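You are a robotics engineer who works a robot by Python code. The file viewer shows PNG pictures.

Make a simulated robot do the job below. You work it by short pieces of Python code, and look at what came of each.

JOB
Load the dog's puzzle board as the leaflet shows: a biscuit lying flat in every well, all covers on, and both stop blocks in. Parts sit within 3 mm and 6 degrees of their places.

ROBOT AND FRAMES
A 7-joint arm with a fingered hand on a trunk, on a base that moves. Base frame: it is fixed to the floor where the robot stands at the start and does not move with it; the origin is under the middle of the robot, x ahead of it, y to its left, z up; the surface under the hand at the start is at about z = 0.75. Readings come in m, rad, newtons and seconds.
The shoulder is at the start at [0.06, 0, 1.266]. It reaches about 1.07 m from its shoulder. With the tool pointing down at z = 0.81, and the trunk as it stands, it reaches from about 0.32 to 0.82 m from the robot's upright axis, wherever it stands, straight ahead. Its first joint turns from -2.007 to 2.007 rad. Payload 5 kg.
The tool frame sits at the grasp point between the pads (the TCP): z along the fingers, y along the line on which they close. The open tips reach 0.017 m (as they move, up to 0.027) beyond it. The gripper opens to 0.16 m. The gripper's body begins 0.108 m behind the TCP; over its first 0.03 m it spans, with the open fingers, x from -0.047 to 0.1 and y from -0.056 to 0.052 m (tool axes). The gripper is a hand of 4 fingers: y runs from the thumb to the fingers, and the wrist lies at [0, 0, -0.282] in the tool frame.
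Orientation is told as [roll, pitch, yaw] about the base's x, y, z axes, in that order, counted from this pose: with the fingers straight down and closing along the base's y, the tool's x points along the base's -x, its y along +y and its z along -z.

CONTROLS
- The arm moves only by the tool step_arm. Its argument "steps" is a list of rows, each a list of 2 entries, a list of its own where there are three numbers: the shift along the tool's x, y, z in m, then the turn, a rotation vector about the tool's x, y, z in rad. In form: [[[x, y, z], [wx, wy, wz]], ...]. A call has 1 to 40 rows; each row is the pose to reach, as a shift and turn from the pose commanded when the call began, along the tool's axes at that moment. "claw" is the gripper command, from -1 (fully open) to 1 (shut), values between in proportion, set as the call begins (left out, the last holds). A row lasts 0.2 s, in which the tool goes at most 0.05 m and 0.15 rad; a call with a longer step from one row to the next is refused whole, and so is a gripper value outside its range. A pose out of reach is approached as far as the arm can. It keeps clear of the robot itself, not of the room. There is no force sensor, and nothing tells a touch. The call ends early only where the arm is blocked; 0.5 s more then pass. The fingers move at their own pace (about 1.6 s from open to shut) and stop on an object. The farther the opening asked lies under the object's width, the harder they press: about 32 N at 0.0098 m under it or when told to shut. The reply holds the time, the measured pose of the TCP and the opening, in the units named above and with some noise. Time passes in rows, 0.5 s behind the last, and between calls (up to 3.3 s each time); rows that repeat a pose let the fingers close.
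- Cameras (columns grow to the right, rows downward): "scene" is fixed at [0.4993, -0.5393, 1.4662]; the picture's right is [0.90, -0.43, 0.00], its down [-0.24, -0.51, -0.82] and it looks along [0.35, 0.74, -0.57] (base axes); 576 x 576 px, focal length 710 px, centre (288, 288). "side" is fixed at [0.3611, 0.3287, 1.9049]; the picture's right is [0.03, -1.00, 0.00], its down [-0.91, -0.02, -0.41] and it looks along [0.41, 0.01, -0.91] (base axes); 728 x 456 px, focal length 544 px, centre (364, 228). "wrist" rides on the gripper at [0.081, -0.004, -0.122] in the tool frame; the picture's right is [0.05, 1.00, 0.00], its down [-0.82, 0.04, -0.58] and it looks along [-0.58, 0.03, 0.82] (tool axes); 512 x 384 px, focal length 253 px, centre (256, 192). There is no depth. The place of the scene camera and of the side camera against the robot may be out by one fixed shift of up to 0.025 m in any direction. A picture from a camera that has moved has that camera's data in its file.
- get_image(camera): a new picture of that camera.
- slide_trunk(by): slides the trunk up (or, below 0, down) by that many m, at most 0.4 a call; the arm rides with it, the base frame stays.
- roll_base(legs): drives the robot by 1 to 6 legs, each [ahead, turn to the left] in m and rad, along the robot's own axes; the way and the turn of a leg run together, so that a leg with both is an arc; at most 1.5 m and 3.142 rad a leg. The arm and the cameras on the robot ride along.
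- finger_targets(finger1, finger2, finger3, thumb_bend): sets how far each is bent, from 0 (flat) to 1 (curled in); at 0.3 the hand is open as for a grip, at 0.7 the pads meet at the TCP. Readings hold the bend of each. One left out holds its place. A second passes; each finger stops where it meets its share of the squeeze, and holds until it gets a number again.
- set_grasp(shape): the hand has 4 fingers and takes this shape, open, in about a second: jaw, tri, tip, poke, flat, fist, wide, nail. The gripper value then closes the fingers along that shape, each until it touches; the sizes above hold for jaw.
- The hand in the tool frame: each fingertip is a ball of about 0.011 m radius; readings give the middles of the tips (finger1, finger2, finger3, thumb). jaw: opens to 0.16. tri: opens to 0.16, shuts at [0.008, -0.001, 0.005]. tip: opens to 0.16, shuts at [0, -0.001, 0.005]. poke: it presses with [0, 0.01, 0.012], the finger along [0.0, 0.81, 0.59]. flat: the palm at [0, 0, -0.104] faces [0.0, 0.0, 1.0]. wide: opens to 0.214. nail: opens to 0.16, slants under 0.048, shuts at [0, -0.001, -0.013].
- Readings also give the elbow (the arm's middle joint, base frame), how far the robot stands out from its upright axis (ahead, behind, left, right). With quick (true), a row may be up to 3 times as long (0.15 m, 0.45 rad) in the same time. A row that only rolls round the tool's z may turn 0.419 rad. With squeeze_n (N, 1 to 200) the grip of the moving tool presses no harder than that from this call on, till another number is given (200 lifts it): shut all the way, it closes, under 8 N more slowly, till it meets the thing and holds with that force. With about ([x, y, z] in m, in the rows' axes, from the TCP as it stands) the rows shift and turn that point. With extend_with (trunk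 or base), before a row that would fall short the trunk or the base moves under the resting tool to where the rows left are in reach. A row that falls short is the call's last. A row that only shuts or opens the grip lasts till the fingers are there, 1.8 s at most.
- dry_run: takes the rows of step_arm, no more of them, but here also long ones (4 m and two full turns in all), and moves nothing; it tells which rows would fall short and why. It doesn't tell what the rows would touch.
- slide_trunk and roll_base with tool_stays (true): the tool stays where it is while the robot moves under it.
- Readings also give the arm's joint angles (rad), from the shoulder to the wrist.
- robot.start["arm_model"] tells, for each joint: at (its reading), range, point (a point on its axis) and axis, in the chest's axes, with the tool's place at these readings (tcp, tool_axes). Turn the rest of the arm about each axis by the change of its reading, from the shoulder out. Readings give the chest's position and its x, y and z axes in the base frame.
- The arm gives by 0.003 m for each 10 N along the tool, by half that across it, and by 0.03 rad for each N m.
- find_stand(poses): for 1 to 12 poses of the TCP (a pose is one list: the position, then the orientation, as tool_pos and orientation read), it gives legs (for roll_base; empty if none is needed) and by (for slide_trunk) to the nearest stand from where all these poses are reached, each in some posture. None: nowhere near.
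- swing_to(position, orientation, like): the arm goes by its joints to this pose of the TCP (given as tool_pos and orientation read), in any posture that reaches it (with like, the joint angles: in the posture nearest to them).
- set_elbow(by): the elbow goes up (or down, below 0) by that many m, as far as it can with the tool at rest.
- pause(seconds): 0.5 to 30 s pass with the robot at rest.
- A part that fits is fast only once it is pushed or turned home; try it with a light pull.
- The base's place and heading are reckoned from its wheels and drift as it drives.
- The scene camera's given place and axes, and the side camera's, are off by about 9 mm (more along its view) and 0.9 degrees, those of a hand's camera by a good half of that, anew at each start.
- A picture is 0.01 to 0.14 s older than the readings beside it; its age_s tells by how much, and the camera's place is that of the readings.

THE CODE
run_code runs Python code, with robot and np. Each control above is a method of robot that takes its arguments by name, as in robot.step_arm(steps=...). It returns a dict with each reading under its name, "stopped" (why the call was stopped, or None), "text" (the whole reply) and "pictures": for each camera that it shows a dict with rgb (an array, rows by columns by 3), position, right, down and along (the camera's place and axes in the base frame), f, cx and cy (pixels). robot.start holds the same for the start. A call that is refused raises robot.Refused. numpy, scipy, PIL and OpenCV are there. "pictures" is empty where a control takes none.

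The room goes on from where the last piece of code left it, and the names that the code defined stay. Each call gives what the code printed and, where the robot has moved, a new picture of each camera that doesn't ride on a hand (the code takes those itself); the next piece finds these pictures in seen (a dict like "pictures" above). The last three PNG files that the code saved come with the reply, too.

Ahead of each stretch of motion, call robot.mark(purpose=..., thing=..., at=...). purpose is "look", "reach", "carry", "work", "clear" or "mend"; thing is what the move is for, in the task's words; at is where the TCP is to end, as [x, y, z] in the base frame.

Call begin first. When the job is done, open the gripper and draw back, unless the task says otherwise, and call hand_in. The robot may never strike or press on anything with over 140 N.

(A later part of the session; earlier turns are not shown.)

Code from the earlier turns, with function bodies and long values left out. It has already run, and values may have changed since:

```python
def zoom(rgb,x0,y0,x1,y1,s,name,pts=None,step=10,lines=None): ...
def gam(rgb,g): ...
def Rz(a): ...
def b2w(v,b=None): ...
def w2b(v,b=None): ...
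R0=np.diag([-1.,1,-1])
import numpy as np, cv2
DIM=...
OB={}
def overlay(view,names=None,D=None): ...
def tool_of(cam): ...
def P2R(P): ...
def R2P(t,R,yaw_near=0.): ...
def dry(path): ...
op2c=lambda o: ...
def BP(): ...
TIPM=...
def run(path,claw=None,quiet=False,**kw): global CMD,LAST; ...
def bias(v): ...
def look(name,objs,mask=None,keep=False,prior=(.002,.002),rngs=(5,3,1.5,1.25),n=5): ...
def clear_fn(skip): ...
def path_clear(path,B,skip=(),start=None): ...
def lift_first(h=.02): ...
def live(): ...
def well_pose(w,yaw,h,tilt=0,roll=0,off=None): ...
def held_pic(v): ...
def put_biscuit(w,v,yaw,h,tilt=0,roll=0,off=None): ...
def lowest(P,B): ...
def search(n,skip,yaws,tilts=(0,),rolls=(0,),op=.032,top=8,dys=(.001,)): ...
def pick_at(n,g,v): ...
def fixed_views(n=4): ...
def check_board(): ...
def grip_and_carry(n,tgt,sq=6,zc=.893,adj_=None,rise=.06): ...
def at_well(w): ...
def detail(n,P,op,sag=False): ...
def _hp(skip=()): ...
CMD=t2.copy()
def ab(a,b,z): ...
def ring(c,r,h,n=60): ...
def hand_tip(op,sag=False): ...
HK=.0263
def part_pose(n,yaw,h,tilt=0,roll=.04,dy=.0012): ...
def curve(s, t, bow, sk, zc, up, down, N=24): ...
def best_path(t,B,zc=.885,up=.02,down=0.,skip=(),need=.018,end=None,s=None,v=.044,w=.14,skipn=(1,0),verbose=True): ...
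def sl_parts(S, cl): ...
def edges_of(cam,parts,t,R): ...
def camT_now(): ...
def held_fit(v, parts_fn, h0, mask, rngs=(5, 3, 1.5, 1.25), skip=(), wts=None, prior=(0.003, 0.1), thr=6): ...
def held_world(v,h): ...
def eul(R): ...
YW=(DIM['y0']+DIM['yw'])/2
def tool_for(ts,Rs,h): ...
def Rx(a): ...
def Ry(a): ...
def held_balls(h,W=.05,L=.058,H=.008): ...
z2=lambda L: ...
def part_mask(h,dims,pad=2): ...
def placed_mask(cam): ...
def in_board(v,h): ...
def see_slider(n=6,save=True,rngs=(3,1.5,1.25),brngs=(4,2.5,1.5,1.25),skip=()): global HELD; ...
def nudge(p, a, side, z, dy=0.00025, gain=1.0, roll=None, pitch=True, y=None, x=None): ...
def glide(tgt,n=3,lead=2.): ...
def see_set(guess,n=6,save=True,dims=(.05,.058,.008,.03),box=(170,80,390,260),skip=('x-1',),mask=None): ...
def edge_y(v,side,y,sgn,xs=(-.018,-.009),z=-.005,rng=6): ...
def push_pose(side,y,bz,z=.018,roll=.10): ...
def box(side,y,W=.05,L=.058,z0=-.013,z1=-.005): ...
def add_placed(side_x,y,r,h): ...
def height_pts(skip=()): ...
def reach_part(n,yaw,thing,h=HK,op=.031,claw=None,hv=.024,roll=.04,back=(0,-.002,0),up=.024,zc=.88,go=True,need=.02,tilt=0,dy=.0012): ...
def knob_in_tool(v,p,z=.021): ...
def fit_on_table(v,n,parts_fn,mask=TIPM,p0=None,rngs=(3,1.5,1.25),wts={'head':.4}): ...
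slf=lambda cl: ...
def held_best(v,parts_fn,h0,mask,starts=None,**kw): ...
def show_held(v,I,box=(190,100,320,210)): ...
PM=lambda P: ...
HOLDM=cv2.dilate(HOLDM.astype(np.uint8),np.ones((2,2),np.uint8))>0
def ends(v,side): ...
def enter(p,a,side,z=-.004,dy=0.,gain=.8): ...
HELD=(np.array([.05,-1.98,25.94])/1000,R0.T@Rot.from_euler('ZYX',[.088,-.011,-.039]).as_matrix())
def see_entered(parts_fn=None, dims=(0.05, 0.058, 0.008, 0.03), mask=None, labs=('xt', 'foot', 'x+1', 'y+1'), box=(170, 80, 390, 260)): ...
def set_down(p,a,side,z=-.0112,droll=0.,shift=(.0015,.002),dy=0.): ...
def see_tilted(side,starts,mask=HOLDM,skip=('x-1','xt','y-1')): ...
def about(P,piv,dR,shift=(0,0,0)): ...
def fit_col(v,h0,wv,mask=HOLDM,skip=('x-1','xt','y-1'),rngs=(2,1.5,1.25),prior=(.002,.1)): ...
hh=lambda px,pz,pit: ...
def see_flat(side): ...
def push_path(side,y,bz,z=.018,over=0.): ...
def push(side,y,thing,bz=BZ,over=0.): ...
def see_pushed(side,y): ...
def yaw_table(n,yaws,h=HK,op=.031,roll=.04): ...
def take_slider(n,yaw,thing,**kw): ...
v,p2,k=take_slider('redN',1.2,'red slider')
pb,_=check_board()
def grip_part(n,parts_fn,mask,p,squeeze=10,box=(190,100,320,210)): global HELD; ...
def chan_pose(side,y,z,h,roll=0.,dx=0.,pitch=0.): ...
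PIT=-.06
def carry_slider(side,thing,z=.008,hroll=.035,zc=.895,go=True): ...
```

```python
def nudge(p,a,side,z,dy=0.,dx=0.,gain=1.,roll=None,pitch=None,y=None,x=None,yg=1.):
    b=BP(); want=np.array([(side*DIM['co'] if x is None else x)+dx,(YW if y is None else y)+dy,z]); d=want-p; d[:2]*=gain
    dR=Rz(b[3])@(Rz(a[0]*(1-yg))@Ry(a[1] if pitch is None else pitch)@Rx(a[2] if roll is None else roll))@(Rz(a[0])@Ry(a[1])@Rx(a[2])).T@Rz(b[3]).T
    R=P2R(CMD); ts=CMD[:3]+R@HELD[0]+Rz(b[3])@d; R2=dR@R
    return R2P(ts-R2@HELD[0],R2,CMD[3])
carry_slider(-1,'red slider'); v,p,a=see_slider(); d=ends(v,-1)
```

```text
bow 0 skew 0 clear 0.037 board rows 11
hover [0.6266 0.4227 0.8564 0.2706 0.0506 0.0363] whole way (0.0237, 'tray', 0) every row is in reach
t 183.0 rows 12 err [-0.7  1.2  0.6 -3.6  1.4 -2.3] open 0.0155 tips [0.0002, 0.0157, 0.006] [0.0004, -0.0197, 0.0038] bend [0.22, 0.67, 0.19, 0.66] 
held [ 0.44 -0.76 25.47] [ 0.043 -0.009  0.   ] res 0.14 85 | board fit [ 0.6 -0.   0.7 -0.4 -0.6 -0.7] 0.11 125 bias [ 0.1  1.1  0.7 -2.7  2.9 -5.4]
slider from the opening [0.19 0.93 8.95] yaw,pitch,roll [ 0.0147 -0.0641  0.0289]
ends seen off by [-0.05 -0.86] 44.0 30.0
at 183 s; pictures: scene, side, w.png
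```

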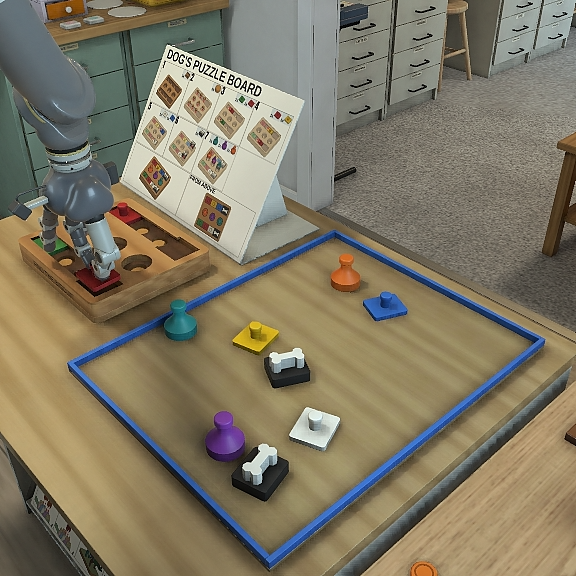

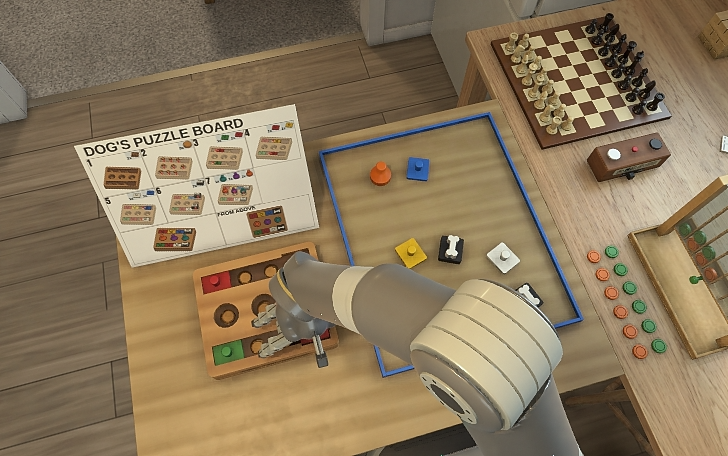

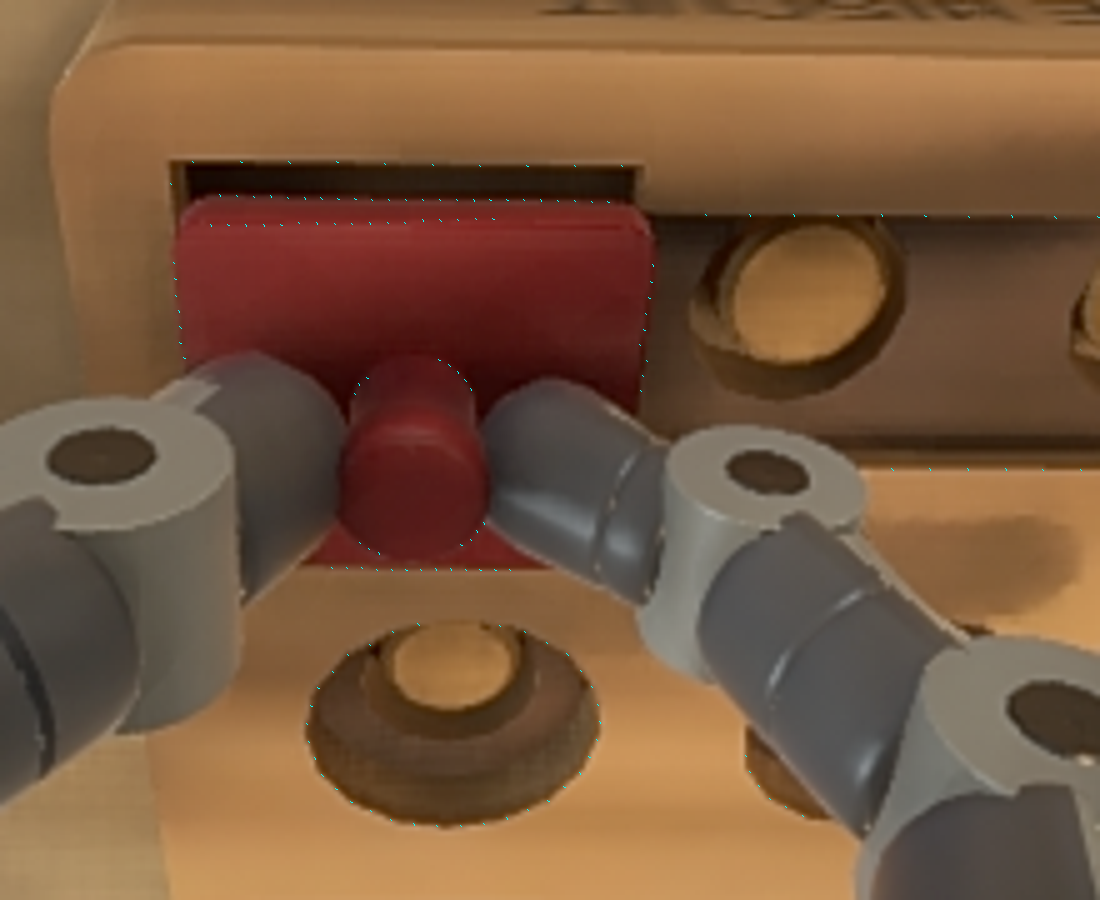

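```python
v,p,a=see_slider(skip=('xt',),n=10,save=False)
tgt=nudge(p,a,-1,.0038,gain=.5,dx=.0003,dy=.0001,yg=.7); print(((tgt-CMD)*1000).round(1))
r=run(glide(tgt,3)); v,p,a=see_slider(skip=('xt',),n=10); d=ends(v,-1)
```

```text
held [ 0.44 -0.79 25.52] [ 0.038 -0.013  0.002] res 0.12 69 | board fit [ 0.6 -0.   0.7 -0.4 -0.6 -0.7] 0.11 125 bias [ 0.1  1.1  0.7 -2.7  2.9 -5.4]
slider from the opening [0.18 0.9  8.9 ] yaw,pitch,roll [ 0.0098 -0.068   0.0307]
[ 0.2 -0.4 -5.1 -6.9  0.  -0. ]
t 184.0 rows 3 err [-0.6  0.9 -0.1 -3.7  2.4 -2.3] open 0.0155 tips [0.0002, 0.0157, 0.006] [0.0004, -0.0197, 0.0038] bend [0.22, 0.67, 0.19, 0.66] 
held [ 0.21 -0.99 25.81] [ 0.033 -0.017 -0.018] res 0.1 69 | board fit [ 1.2 -0.7  0.2  0.3 -1.2 -0.9] 0.1 117 bias [ 0.   0.4 -0.7 -3.7  2.4 -4.2]
slider from the opening [ 0.18 -0.21  2.14] yaw,pitch,roll [-0.0032 -0.0712  0.0124]
ends seen off by [-0.03 -0.7 ] 39.0 23.0
at 184 s; pictures: scene, side, w.png
```

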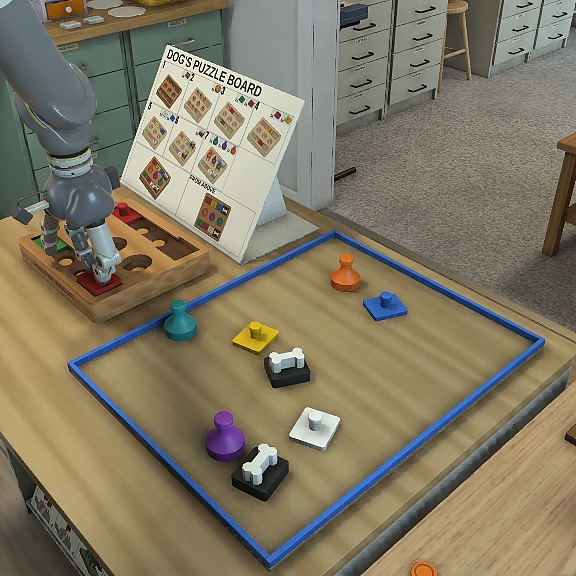

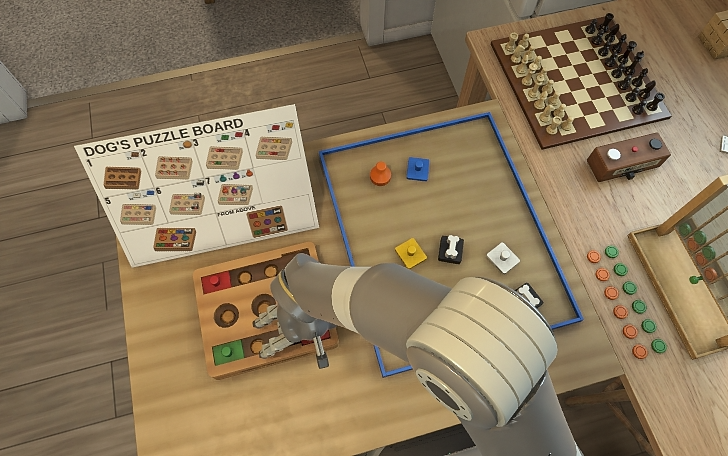

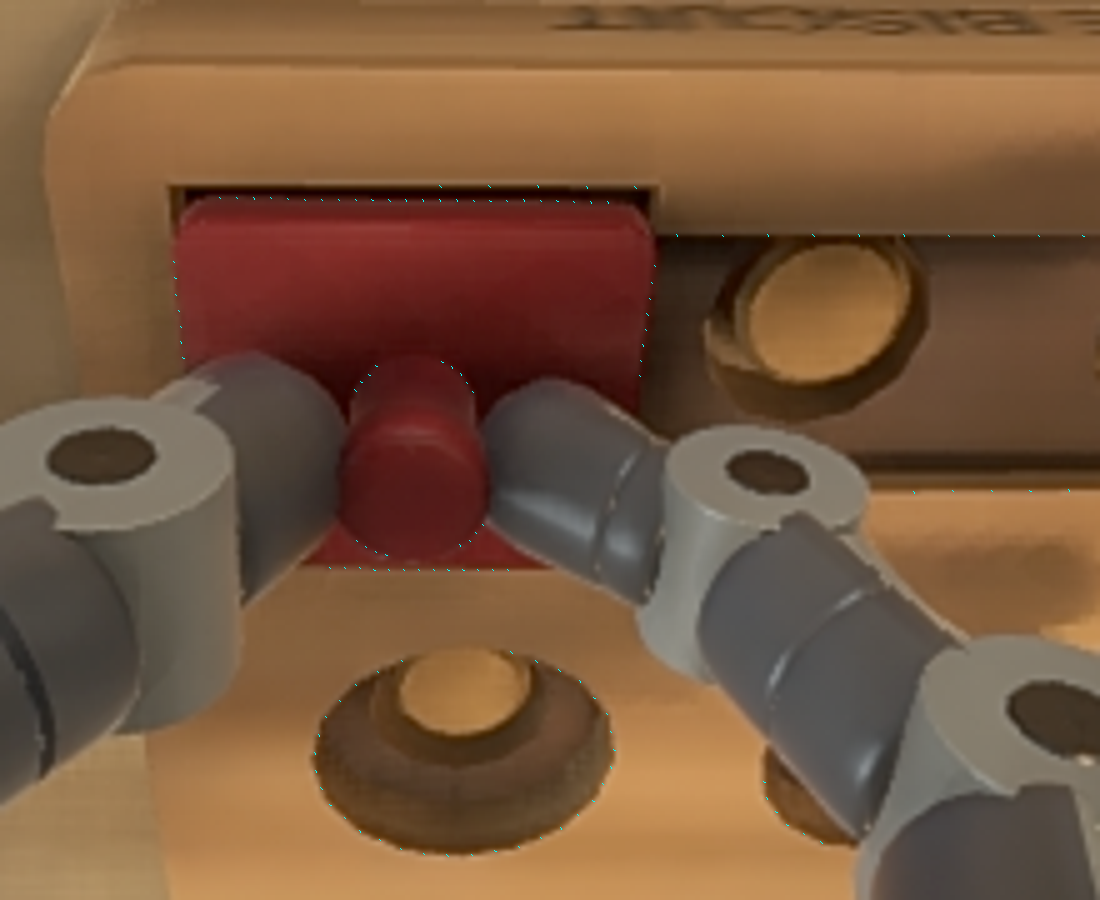

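```python
def enter(p,a,side,z=-.0043,dy=0.,dx=.0003,gain=.8):
    tgt=nudge(p,a,side,z,gain=gain,dy=dy,dx=dx,yg=.6); print(((tgt-CMD)*1000).round(1))
    path=CMD+(tgt-CMD)*np.array([.18,.45,.75,1])[:,None]; path[:,:2]=tgt[:2]; path[:,3:]=tgt[3:]
    return run(path)
enter(p,a,-1,dy=0); v,p,a=see_entered()
```

```text
[ 0.   0.2 -6.4  1.9  0.   0. ]
t 185.0 rows 4 err [-0.7  2.1  0.2 -5.6  2.4 -2.3] open 0.0155 tips [0.0002, 0.0157, 0.006] [0.0004, -0.0197, 0.0038] bend [0.22, 0.67, 0.19, 0.66] 
edges {'xt': (24, 0.12), 'foot': (7, -0.01), 'x+1': (13, -0.64), 'y+1': (9, 0.13)}
in board [-74.28 -86.55  -4.1 ] from the opening [ 1.71  0.79 -4.1 ] [-0.0011 -0.0727  0.012 ] bias [ 1.1  1.7 -0.5 -3.5  3.9 -4.6]
at 185 s; pictures: scene, side, w.png
```

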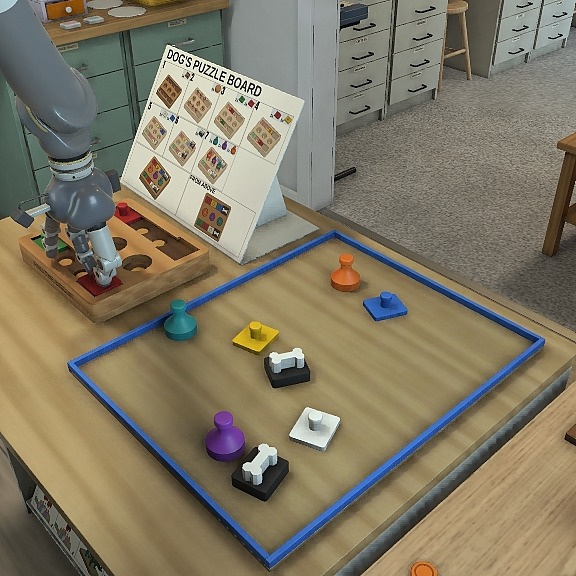

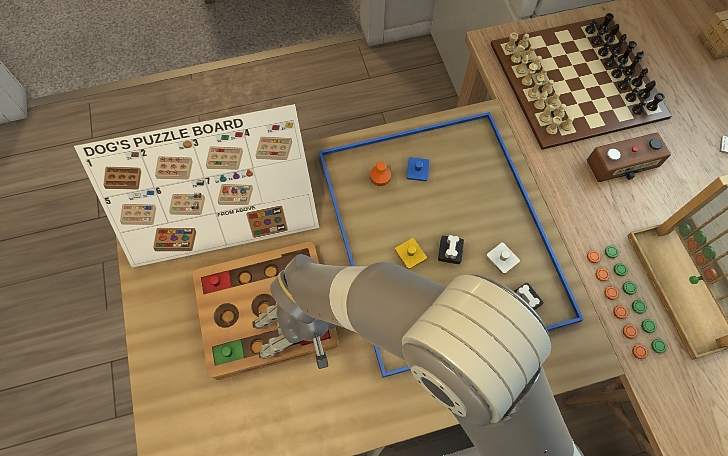

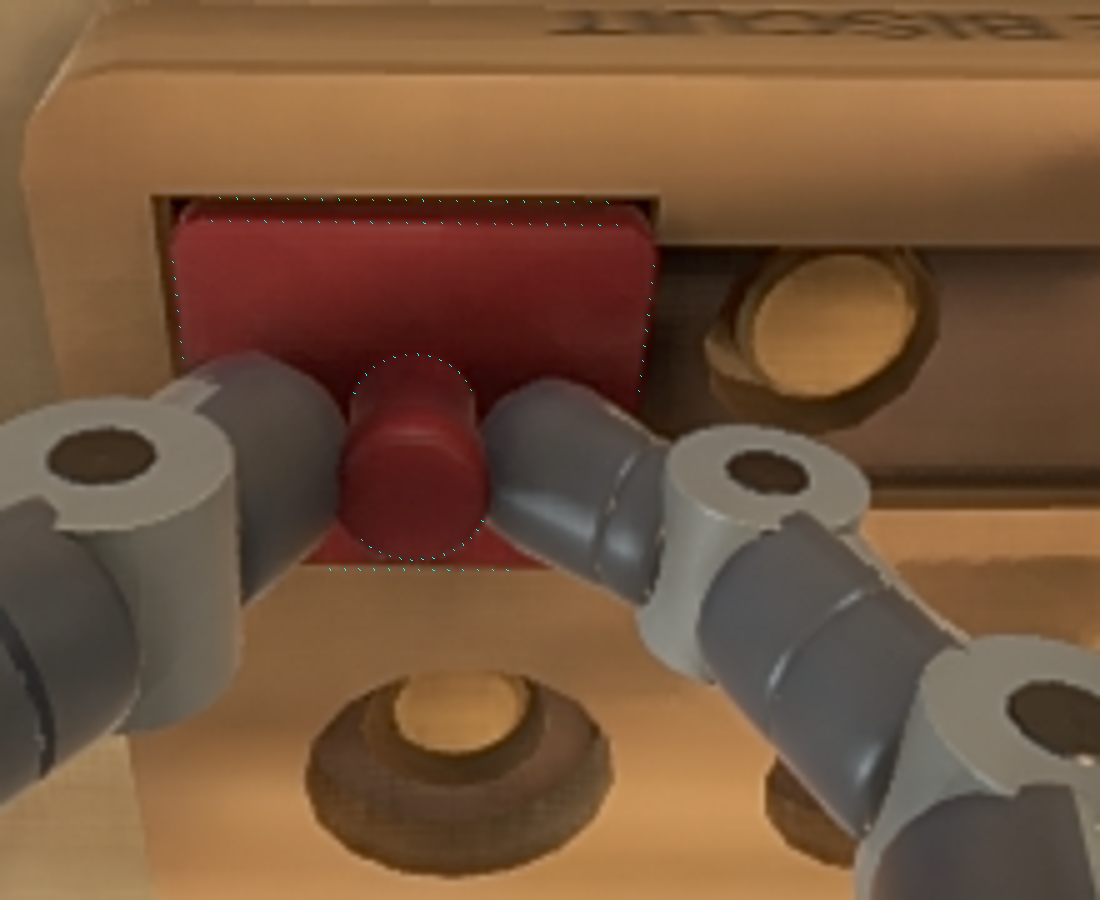

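```python
check_board()
tgt=nudge(p,a,-1,-.0046,gain=1,dx=-.0002,dy=0.0001,yg=0); print(((tgt-CMD)*1000).round(1))
run(glide(tgt,1)); v,p,a=see_entered()
```

```text
board moved by [-0.   0.  -0.2] (np.float64(0.08599944367725271), 400)
[-1.6 -1.2 -0.5  0.   0.   0. ]
t 185.5 rows 1 err [-0.1  2.3 -0.9 -5.6  2.4 -2.3] open 0.0155 tips [0.0002, 0.0157, 0.006] [0.0004, -0.0197, 0.0038] bend [0.22, 0.67, 0.19, 0.66] 
edges {'xt': (24, -0.19), 'foot': (9, -0.14), 'x+1': (13, 0.07), 'y+1': (9, 0.12)}
in board [-75.77 -87.32  -5.06] from the opening [ 0.21  0.03 -5.06] [-0.0023 -0.0723  0.0126] bias [ 1.5  1.7 -1.  -4.7  3.6 -4. ]
at 186 s; pictures: scene, side, w.png
```

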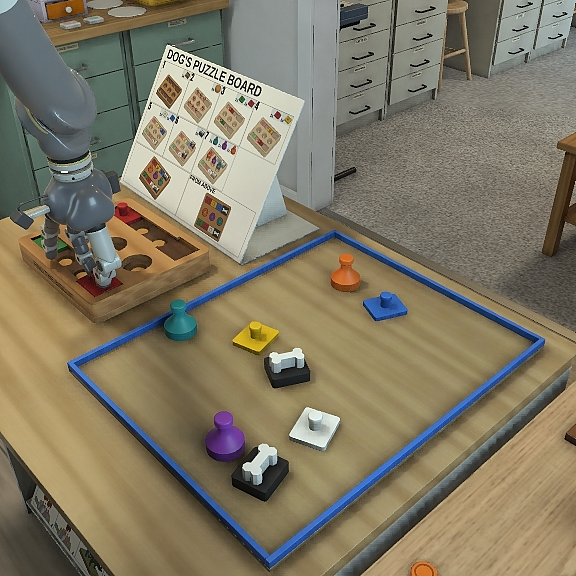

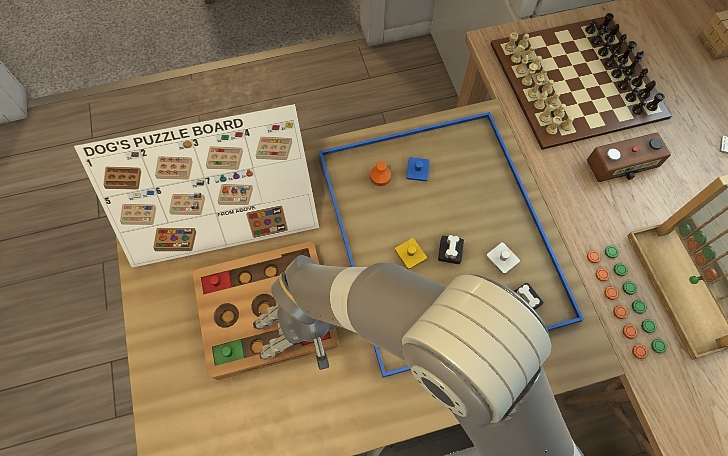

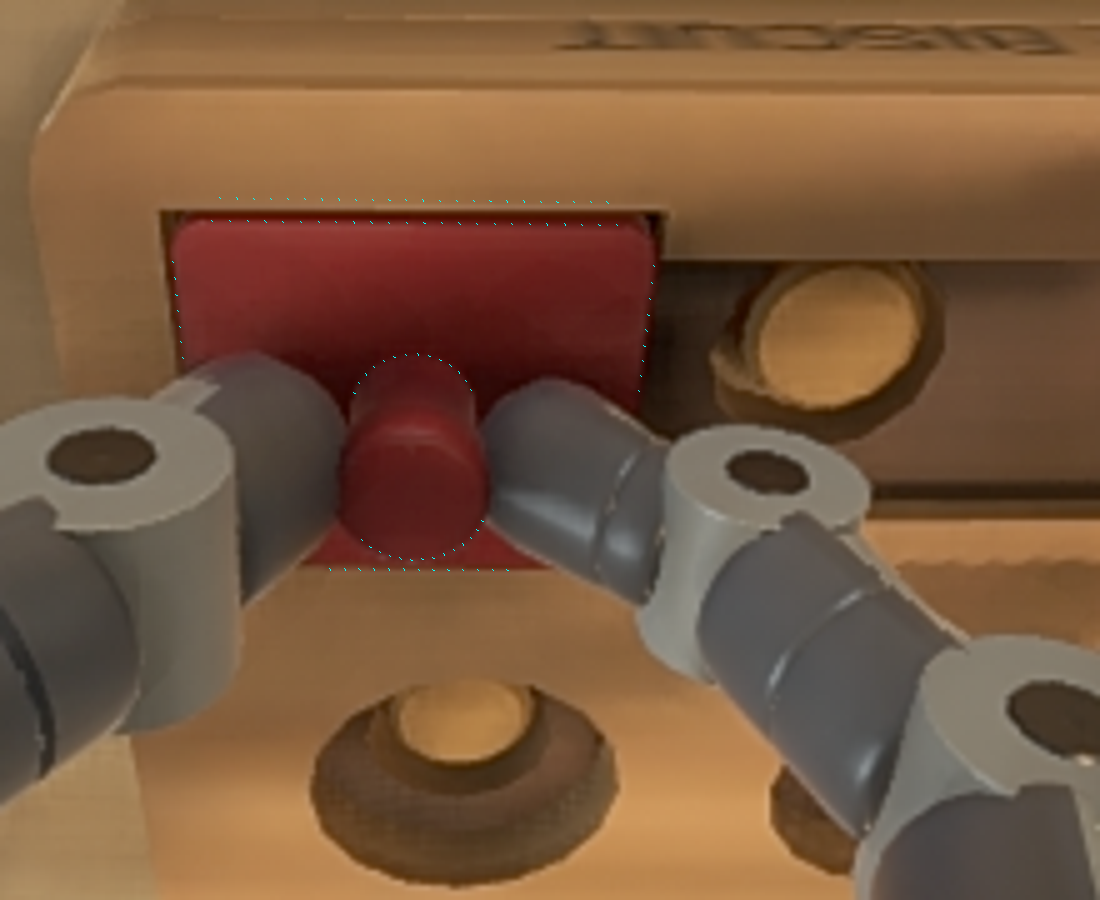

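```python
def seat(p,a,side,z=-.0100):
    t1=nudge(p,a,side,-.0058,dx=-.0005,yg=0); t2=nudge(p,a,side,-.0078,dx=-.0005,yg=0); t3=nudge(p,a,side,z,dx=-.0002,yg=0,pitch=-.035)
    if p[2]<-.0058: t1[2]=CMD[2]
    return run([t1,t2,(t2+t3)/2,t3])
seat(p,a,-1); v,p,a=see_entered()
```

```text
t 186.8 rows 4 err [ 0.7 -0.5 -0.4 -4.7 -0.3 -1.2] open 0.0152 tips [0.0002, 0.0157, 0.006] [0.0004, -0.0197, 0.0038] bend [0.22, 0.67, 0.19, 0.66] 
edges {'xt': (4, -1.11), 'foot': (8, -0.71), 'x+1': (13, 1.1), 'y+1': (3, 1.07)}
in board [-77.07 -89.18  -9.21] from the opening [-1.09 -1.83 -9.21] [-0.0012 -0.0348  0.0156] bias [ 1.2 -0.4 -0.2 -3.5  3.2 -1.2]
at 187 s; pictures: scene, side, w.png
```

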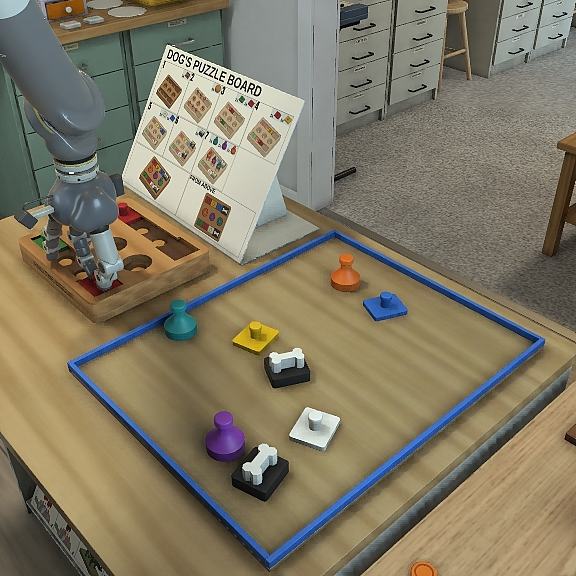

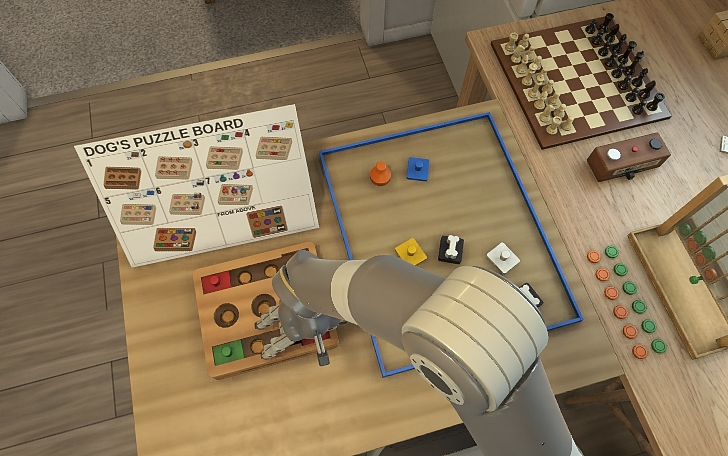

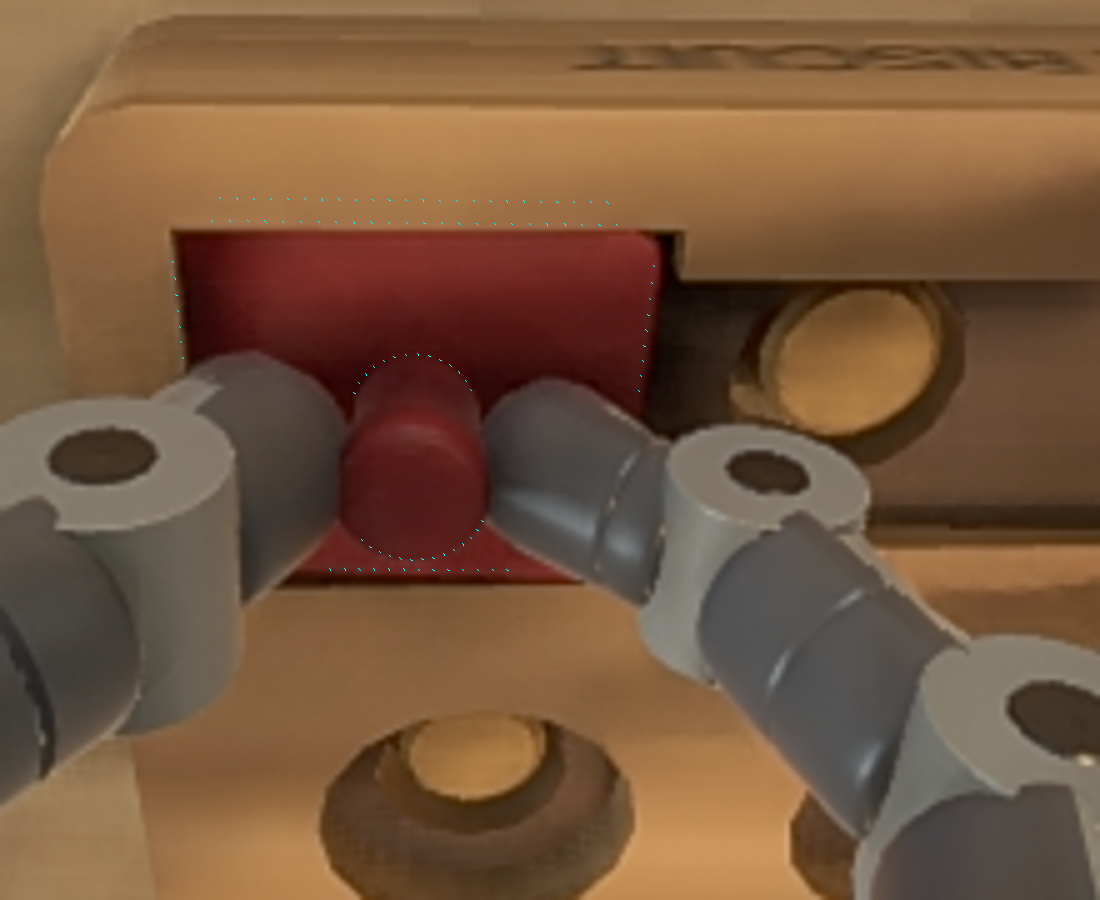

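```python
def let_go(side,v,tcp=(0,.0025,.0175)):
    b=BP(); d=np.array([side*DIM['co'],YW,0])+tcp-w2b(tool_of(v['cam'])[0],b); d[2]=max(d[2],0); print((d*1000).round(1))
    tgt=CMD.copy(); tgt[:3]+=Rz(b[3])@(d*[.7,.8,1]); run([tgt,tgt],claw=op2c(.030)); return see_flat(side)
v=let_go(-1,v)
```

```text
[1.3 4.2 0.9]
t 187.7 rows 2 err [-0.4  2.3 -0.8 -4.7 -0.3 -1.2] open 0.0264 tips [0.0003, 0.0234, 0.0065] [0.0002, -0.0273, 0.0046] bend [0.15, 0.64, 0.16, 0.63] 
TCP [-0.8  2.3 17.4] bias [ 0.6  0.1 -0.3 -4.1  1.9 -3. ]
at 188 s; pictures: scene, side, w.png
```

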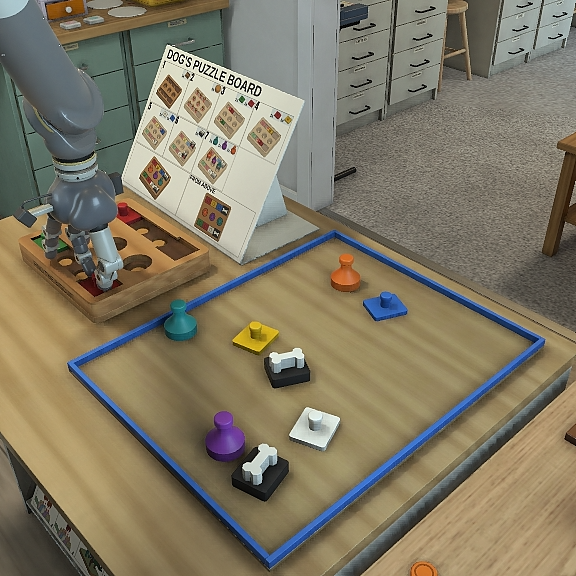

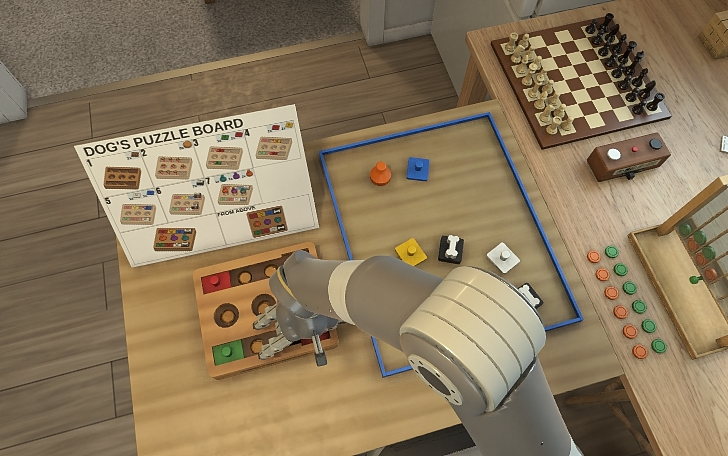

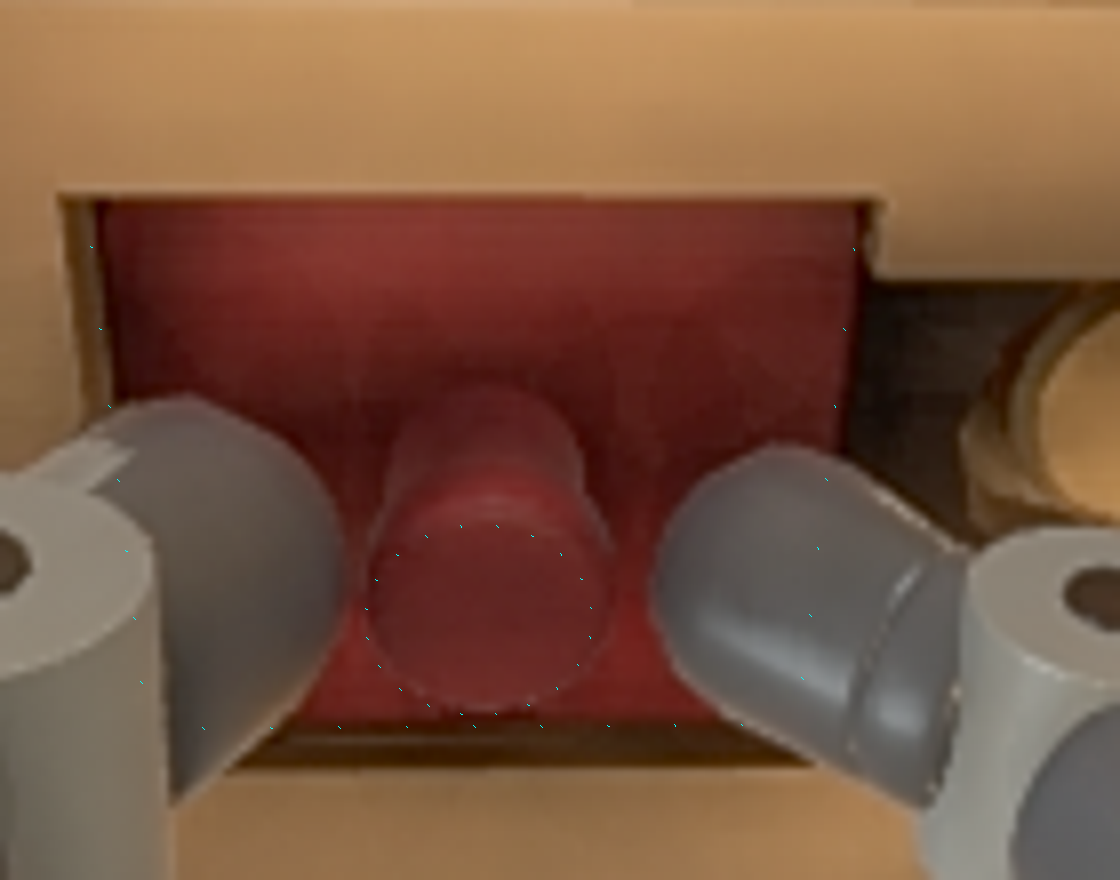

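```python
v=push(-1,.0292,'red slider',bz=np.array([.0008,.0002,-.0005]))
```

```text
10 [ 5.   5.6 14.5 22.1 22.6 22.4 16.3  6.8  2.4  2.4]
t 190.0 rows 10 err [-0.4  1.  -1.8  0.2  4.  -1. ] open 0.0298 tips [-0.0007, 0.0265, 0.0068] [0.0004, -0.028, 0.0038] bend [0.02, 0.62, 0.01, 0.62] 
TCP [-75.   35.4  16.9] 0.11 155
slider middle at 30.0 wanted 29.2 [1.3 1.3 1.3 1.3 1.3 1.3 1.4 1.4] [15. 17. 16. 15. 15. 15. 15. 15.]
board moved by [-0.  -0.   0.5] (np.float64(0.062195305788165234), 362)
at 190 s; pictures: scene, side, w.png
```

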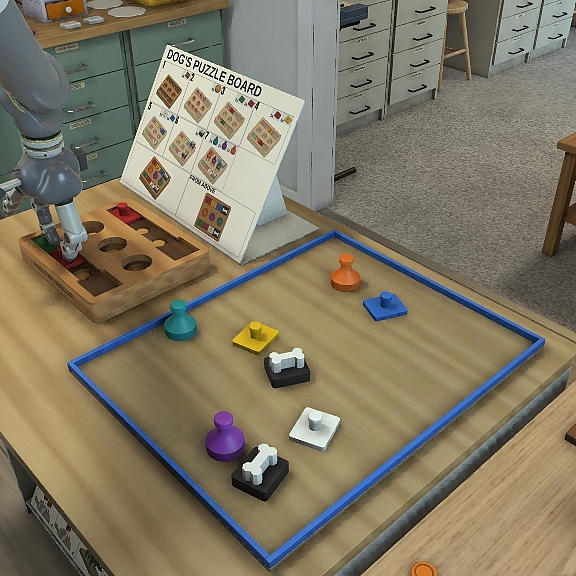

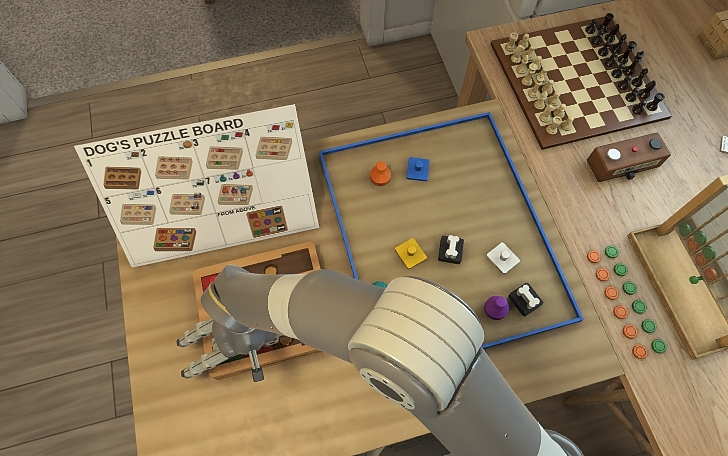

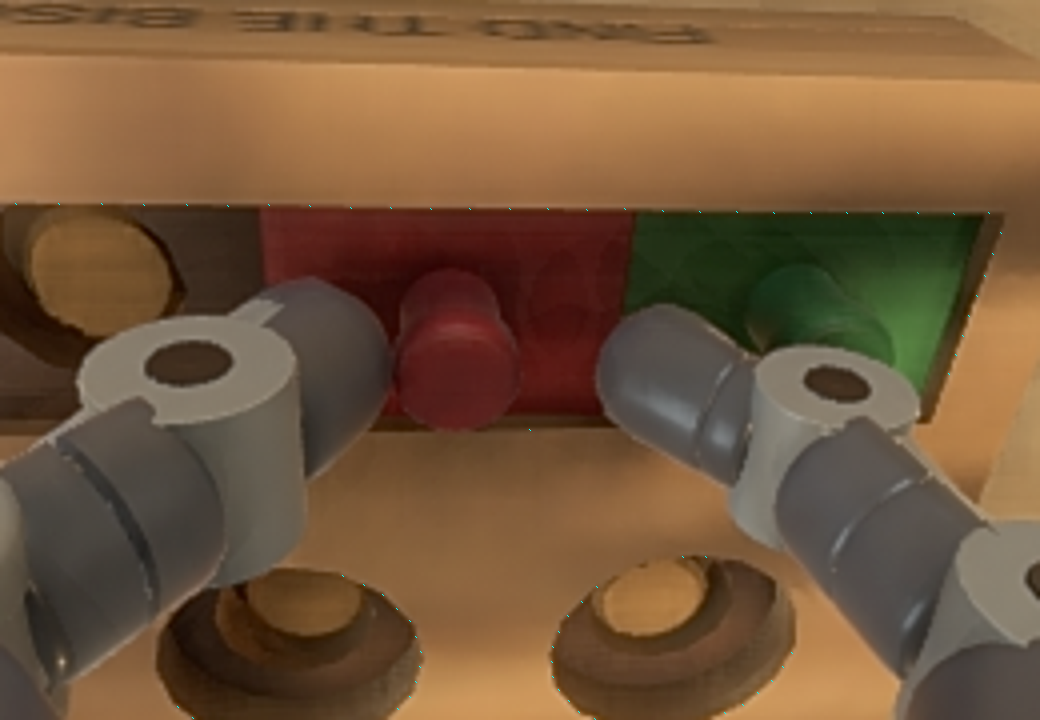

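```python
print(OB['yellow']['p']); yaw_table('yellow',[-1.05,-1.0,-.95])
v,p2,k=take_slider('yellow',-1.0,'yellow slider')
```

```text
[ 0.81313247  0.22149476 -0.99598494]
-1.05 [(np.float64(36.7), 'blkM'), (np.float64(36.7), 'blkM')]
-1.0 [(np.float64(35.2), 'blkM'), (np.float64(35.2), 'blkM')]
-0.95 [(np.float64(33.8), 'blkM'), (np.float64(33.8), 'blkM')]
bow 0 skew 0 clear 0.0215 placed rows 12
whole way (0.012, 'placed', 0) every row is in reach
t 192.8 rows 12 err [ 0.5  2.3  1.4 -5.  -2.   2. ] open 0.03 tips [-0.0007, 0.0265, 0.0068] [0.0004, -0.028, 0.0038] bend [0.01, 0.62, 0.01, 0.62] 
Wx fit [ 0.8  0.8 -0.1 -0.1  0.1  0.8] 0.18 39 bias [ 1.4  0.4  0.2 -2.1 -1.5  0.1]
yellow off by [-0.1 -0.1 -4.9] res 0.16 129
knob in tool [ 0.4 -4.7 29.3] h 50.5
t 194.0 rows 4 err [-0.5  1.   0.2 -4.   3.   3. ] open 0.0303 tips [-0.0007, 0.0265, 0.0068] [0.0001, -0.0267, 0.0045] bend [0.01, 0.62, 0.01, 0.62] 
Wx fit [ 2.2  0.8  0.2 -0.1 -0.3  0.8] 0.07 16 bias [ 0.5  0.2 -0.1 -1.3  1.2  1.9]
yellow off by [-0.3  0.2  3.2] res 0.12 114
knob in tool [ 0.2 -2.2  5.1] h 26.1
at 194 s; pictures: scene, side, f.png, w.png
```

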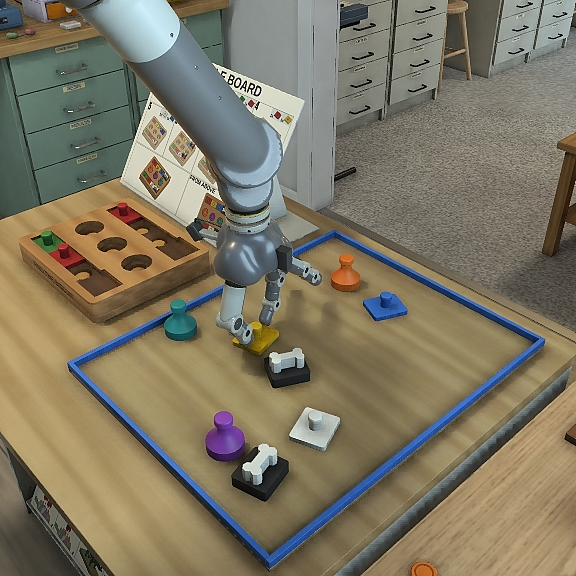

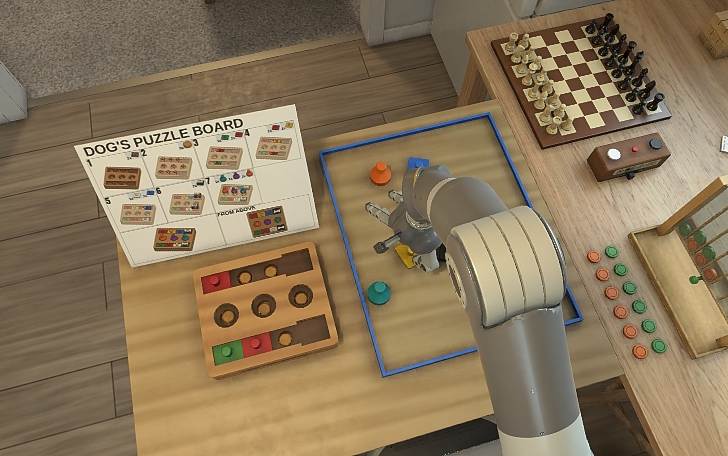

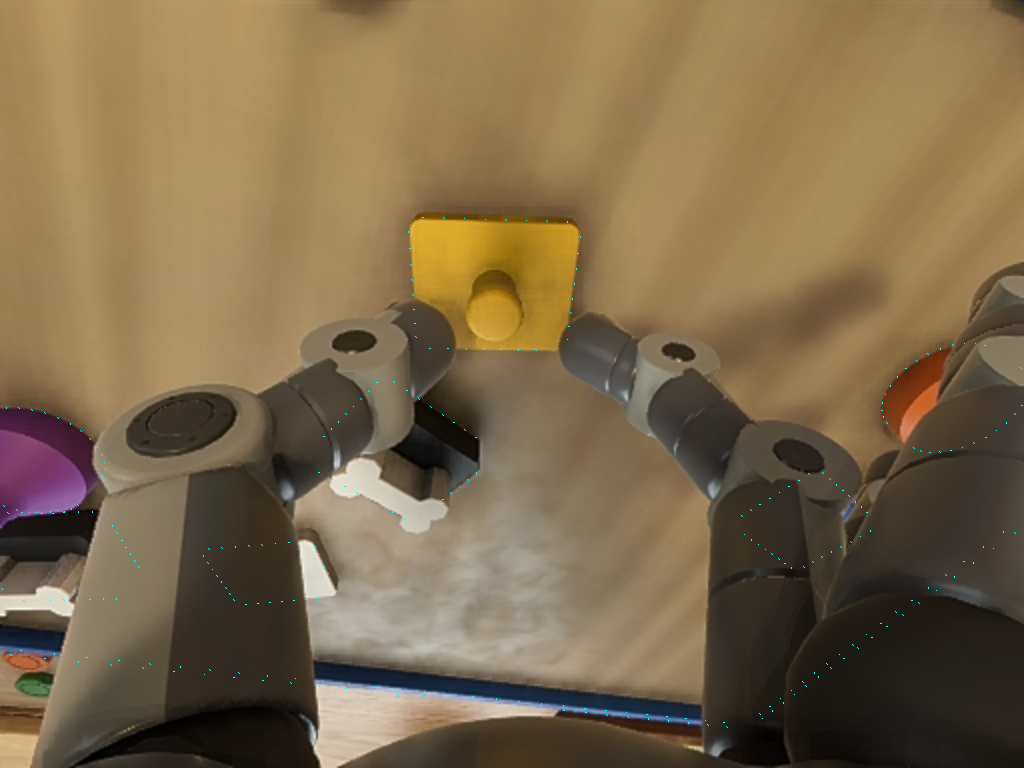

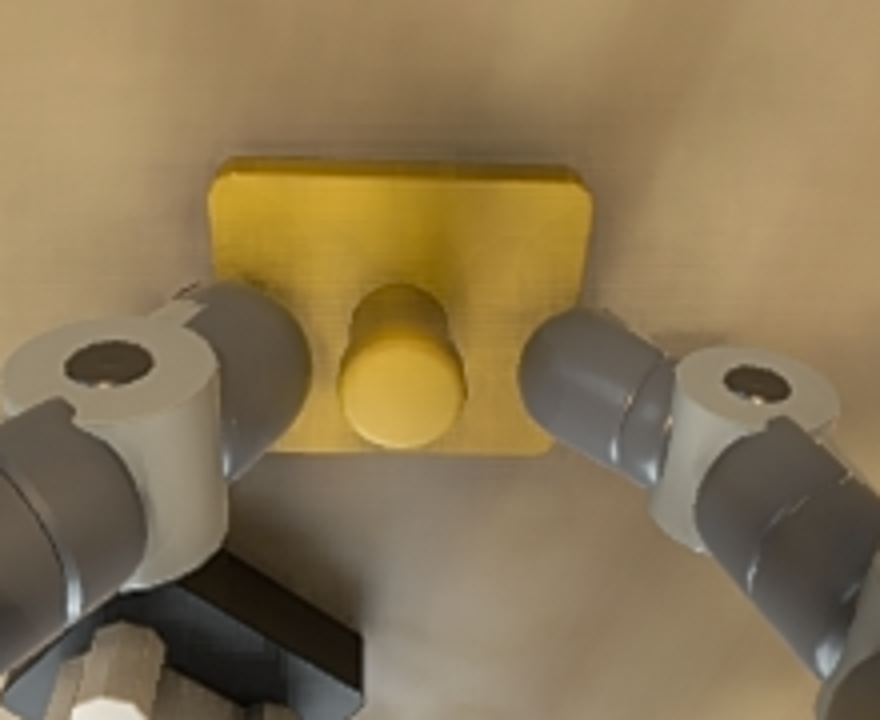

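```python
v=grip_part('yellow',slf,HOLDM,p2); OB['yellow']['gone']=True; H_TAB=HELD; print(carry_slider(1,'yellow slider',go=False).round(3))
```

```text
t 195.7 rows 2 err [-0.8  0.5 -0.  -2.  -0.   2. ] open 0.0147 tips [0.0002, 0.017, 0.0065] [0.0005, -0.0193, 0.0034] bend [0.17, 0.67, 0.17, 0.66] 
Wx fit [ 1.4  0.4 -0.1  0.1 -0.2  0.4] 0.08 10 bias [-0.6 -0.7 -0.7 -1.7  1.   0.3]
held [-0.13 -1.54 26.57] [-0.001 -0.013 -0.045] moved [ 0.3 -0.4 -1. ] [-1.003 -0.014 -0.005] res 0.11 101
bow 0 skew 0 clear 0.0377 board rows 12
hover [0.7715 0.4671 0.8572 0.2969 0.0471 0.0349] whole way (0.031, 'board', 8) every row is in reach
[[ 0.814  0.223  0.832 -0.998  0.     0.04 ]
 [ 0.811  0.24   0.866 -0.905  0.003  0.04 ]
 [ 0.806  0.266  0.888 -0.769  0.008  0.039]
 [ 0.802  0.292  0.895 -0.632  0.013  0.039]
 [ 0.797  0.317  0.895 -0.496  0.018  0.038]
 [ 0.793  0.343  0.895 -0.359  0.023  0.038]
 [ 0.789  0.369  0.895 -0.223  0.028  0.037]
 [ 0.784  0.395  0.895 -0.086  0.033  0.036]
 [ 0.78   0.421  0.892  0.05   0.038  0.036]
 [ 0.775  0.446  0.882  0.187  0.043  0.035]
 [ 0.772  0.466  0.866  0.292  0.047  0.035]
 [ 0.772  0.467  0.86   0.297  0.047  0.035]
 [ 0.772  0.467  0.857  0.297  0.047  0.035]]
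at 196 s; pictures: scene, side, w.png
```

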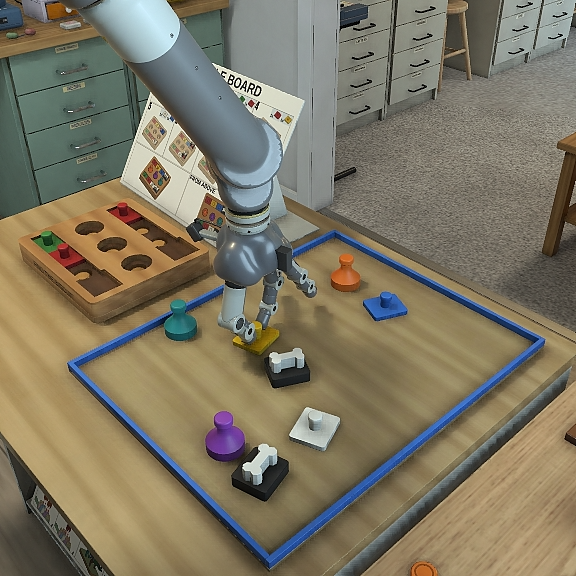

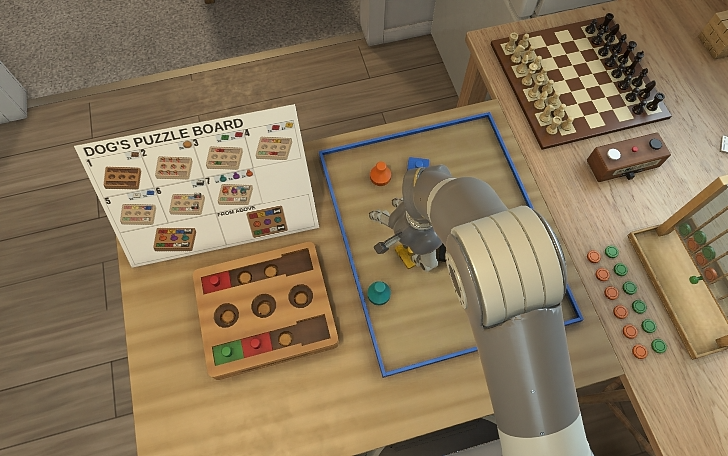

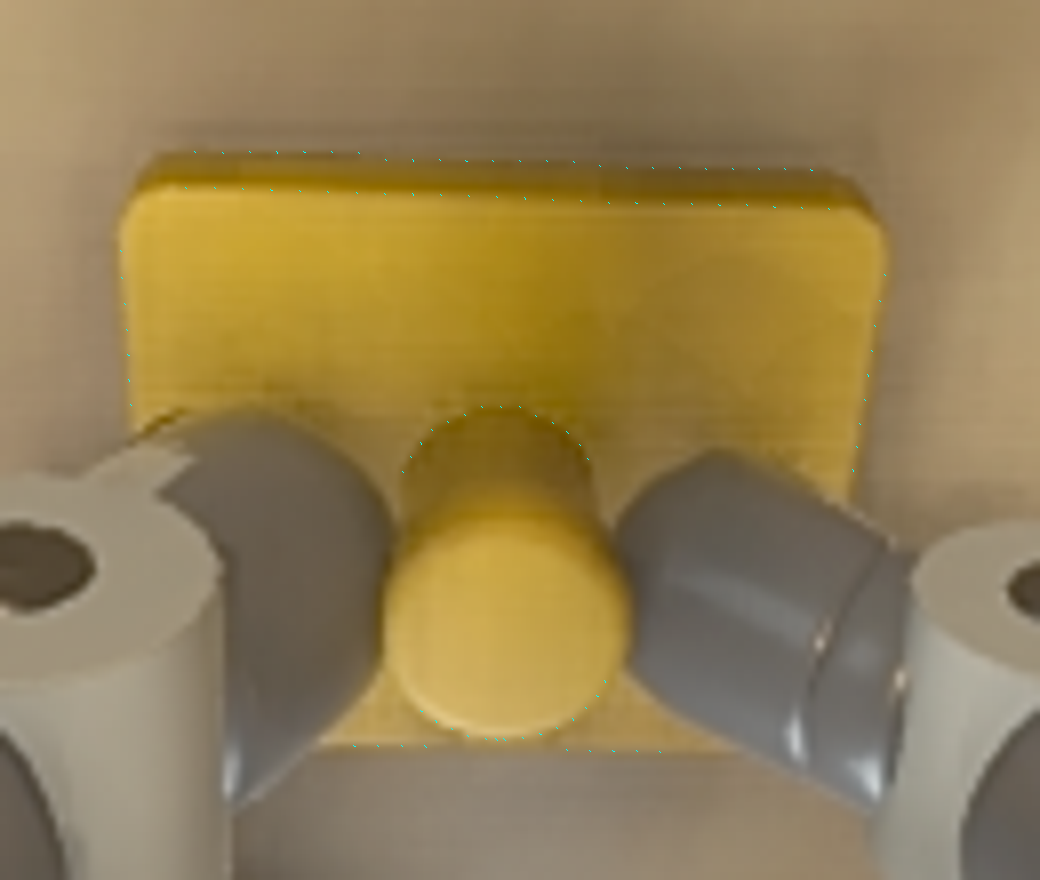

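```python
carry_slider(1,'yellow slider'); v,p,a=see_slider(n=8); d=ends(v,1)
```

```text
bow 0 skew 0 clear 0.0377 board rows 12
hover [0.7715 0.4671 0.8572 0.2969 0.0471 0.0349] whole way (0.031, 'board', 8) every row is in reach
t 198.7 rows 13 err [-0.3  1.2  0.4 -3.9  1.9  1.1] open 0.0148 tips [0.0002, 0.017, 0.0065] [0.0005, -0.0193, 0.0034] bend [0.28, 0.67, 0.28, 0.66] 
held [ 0.18 -1.28 25.83] [-0.001 -0.012 -0.037] res 0.13 99 | board fit [ 0.1 -1.3  0.8 -0.3 -1.7 -0.4] 0.16 78 bias [ 1.3  0.5  0.8 -1.7  3.5 -0.4]
slider from the opening [ 0.92 -0.07  9.53] yaw,pitch,roll [-0.0019 -0.0625 -0.0022]
ends seen off by [ 0.06 -0.06] 58.0 50.0
at 199 s; pictures: scene, side, w.png
```

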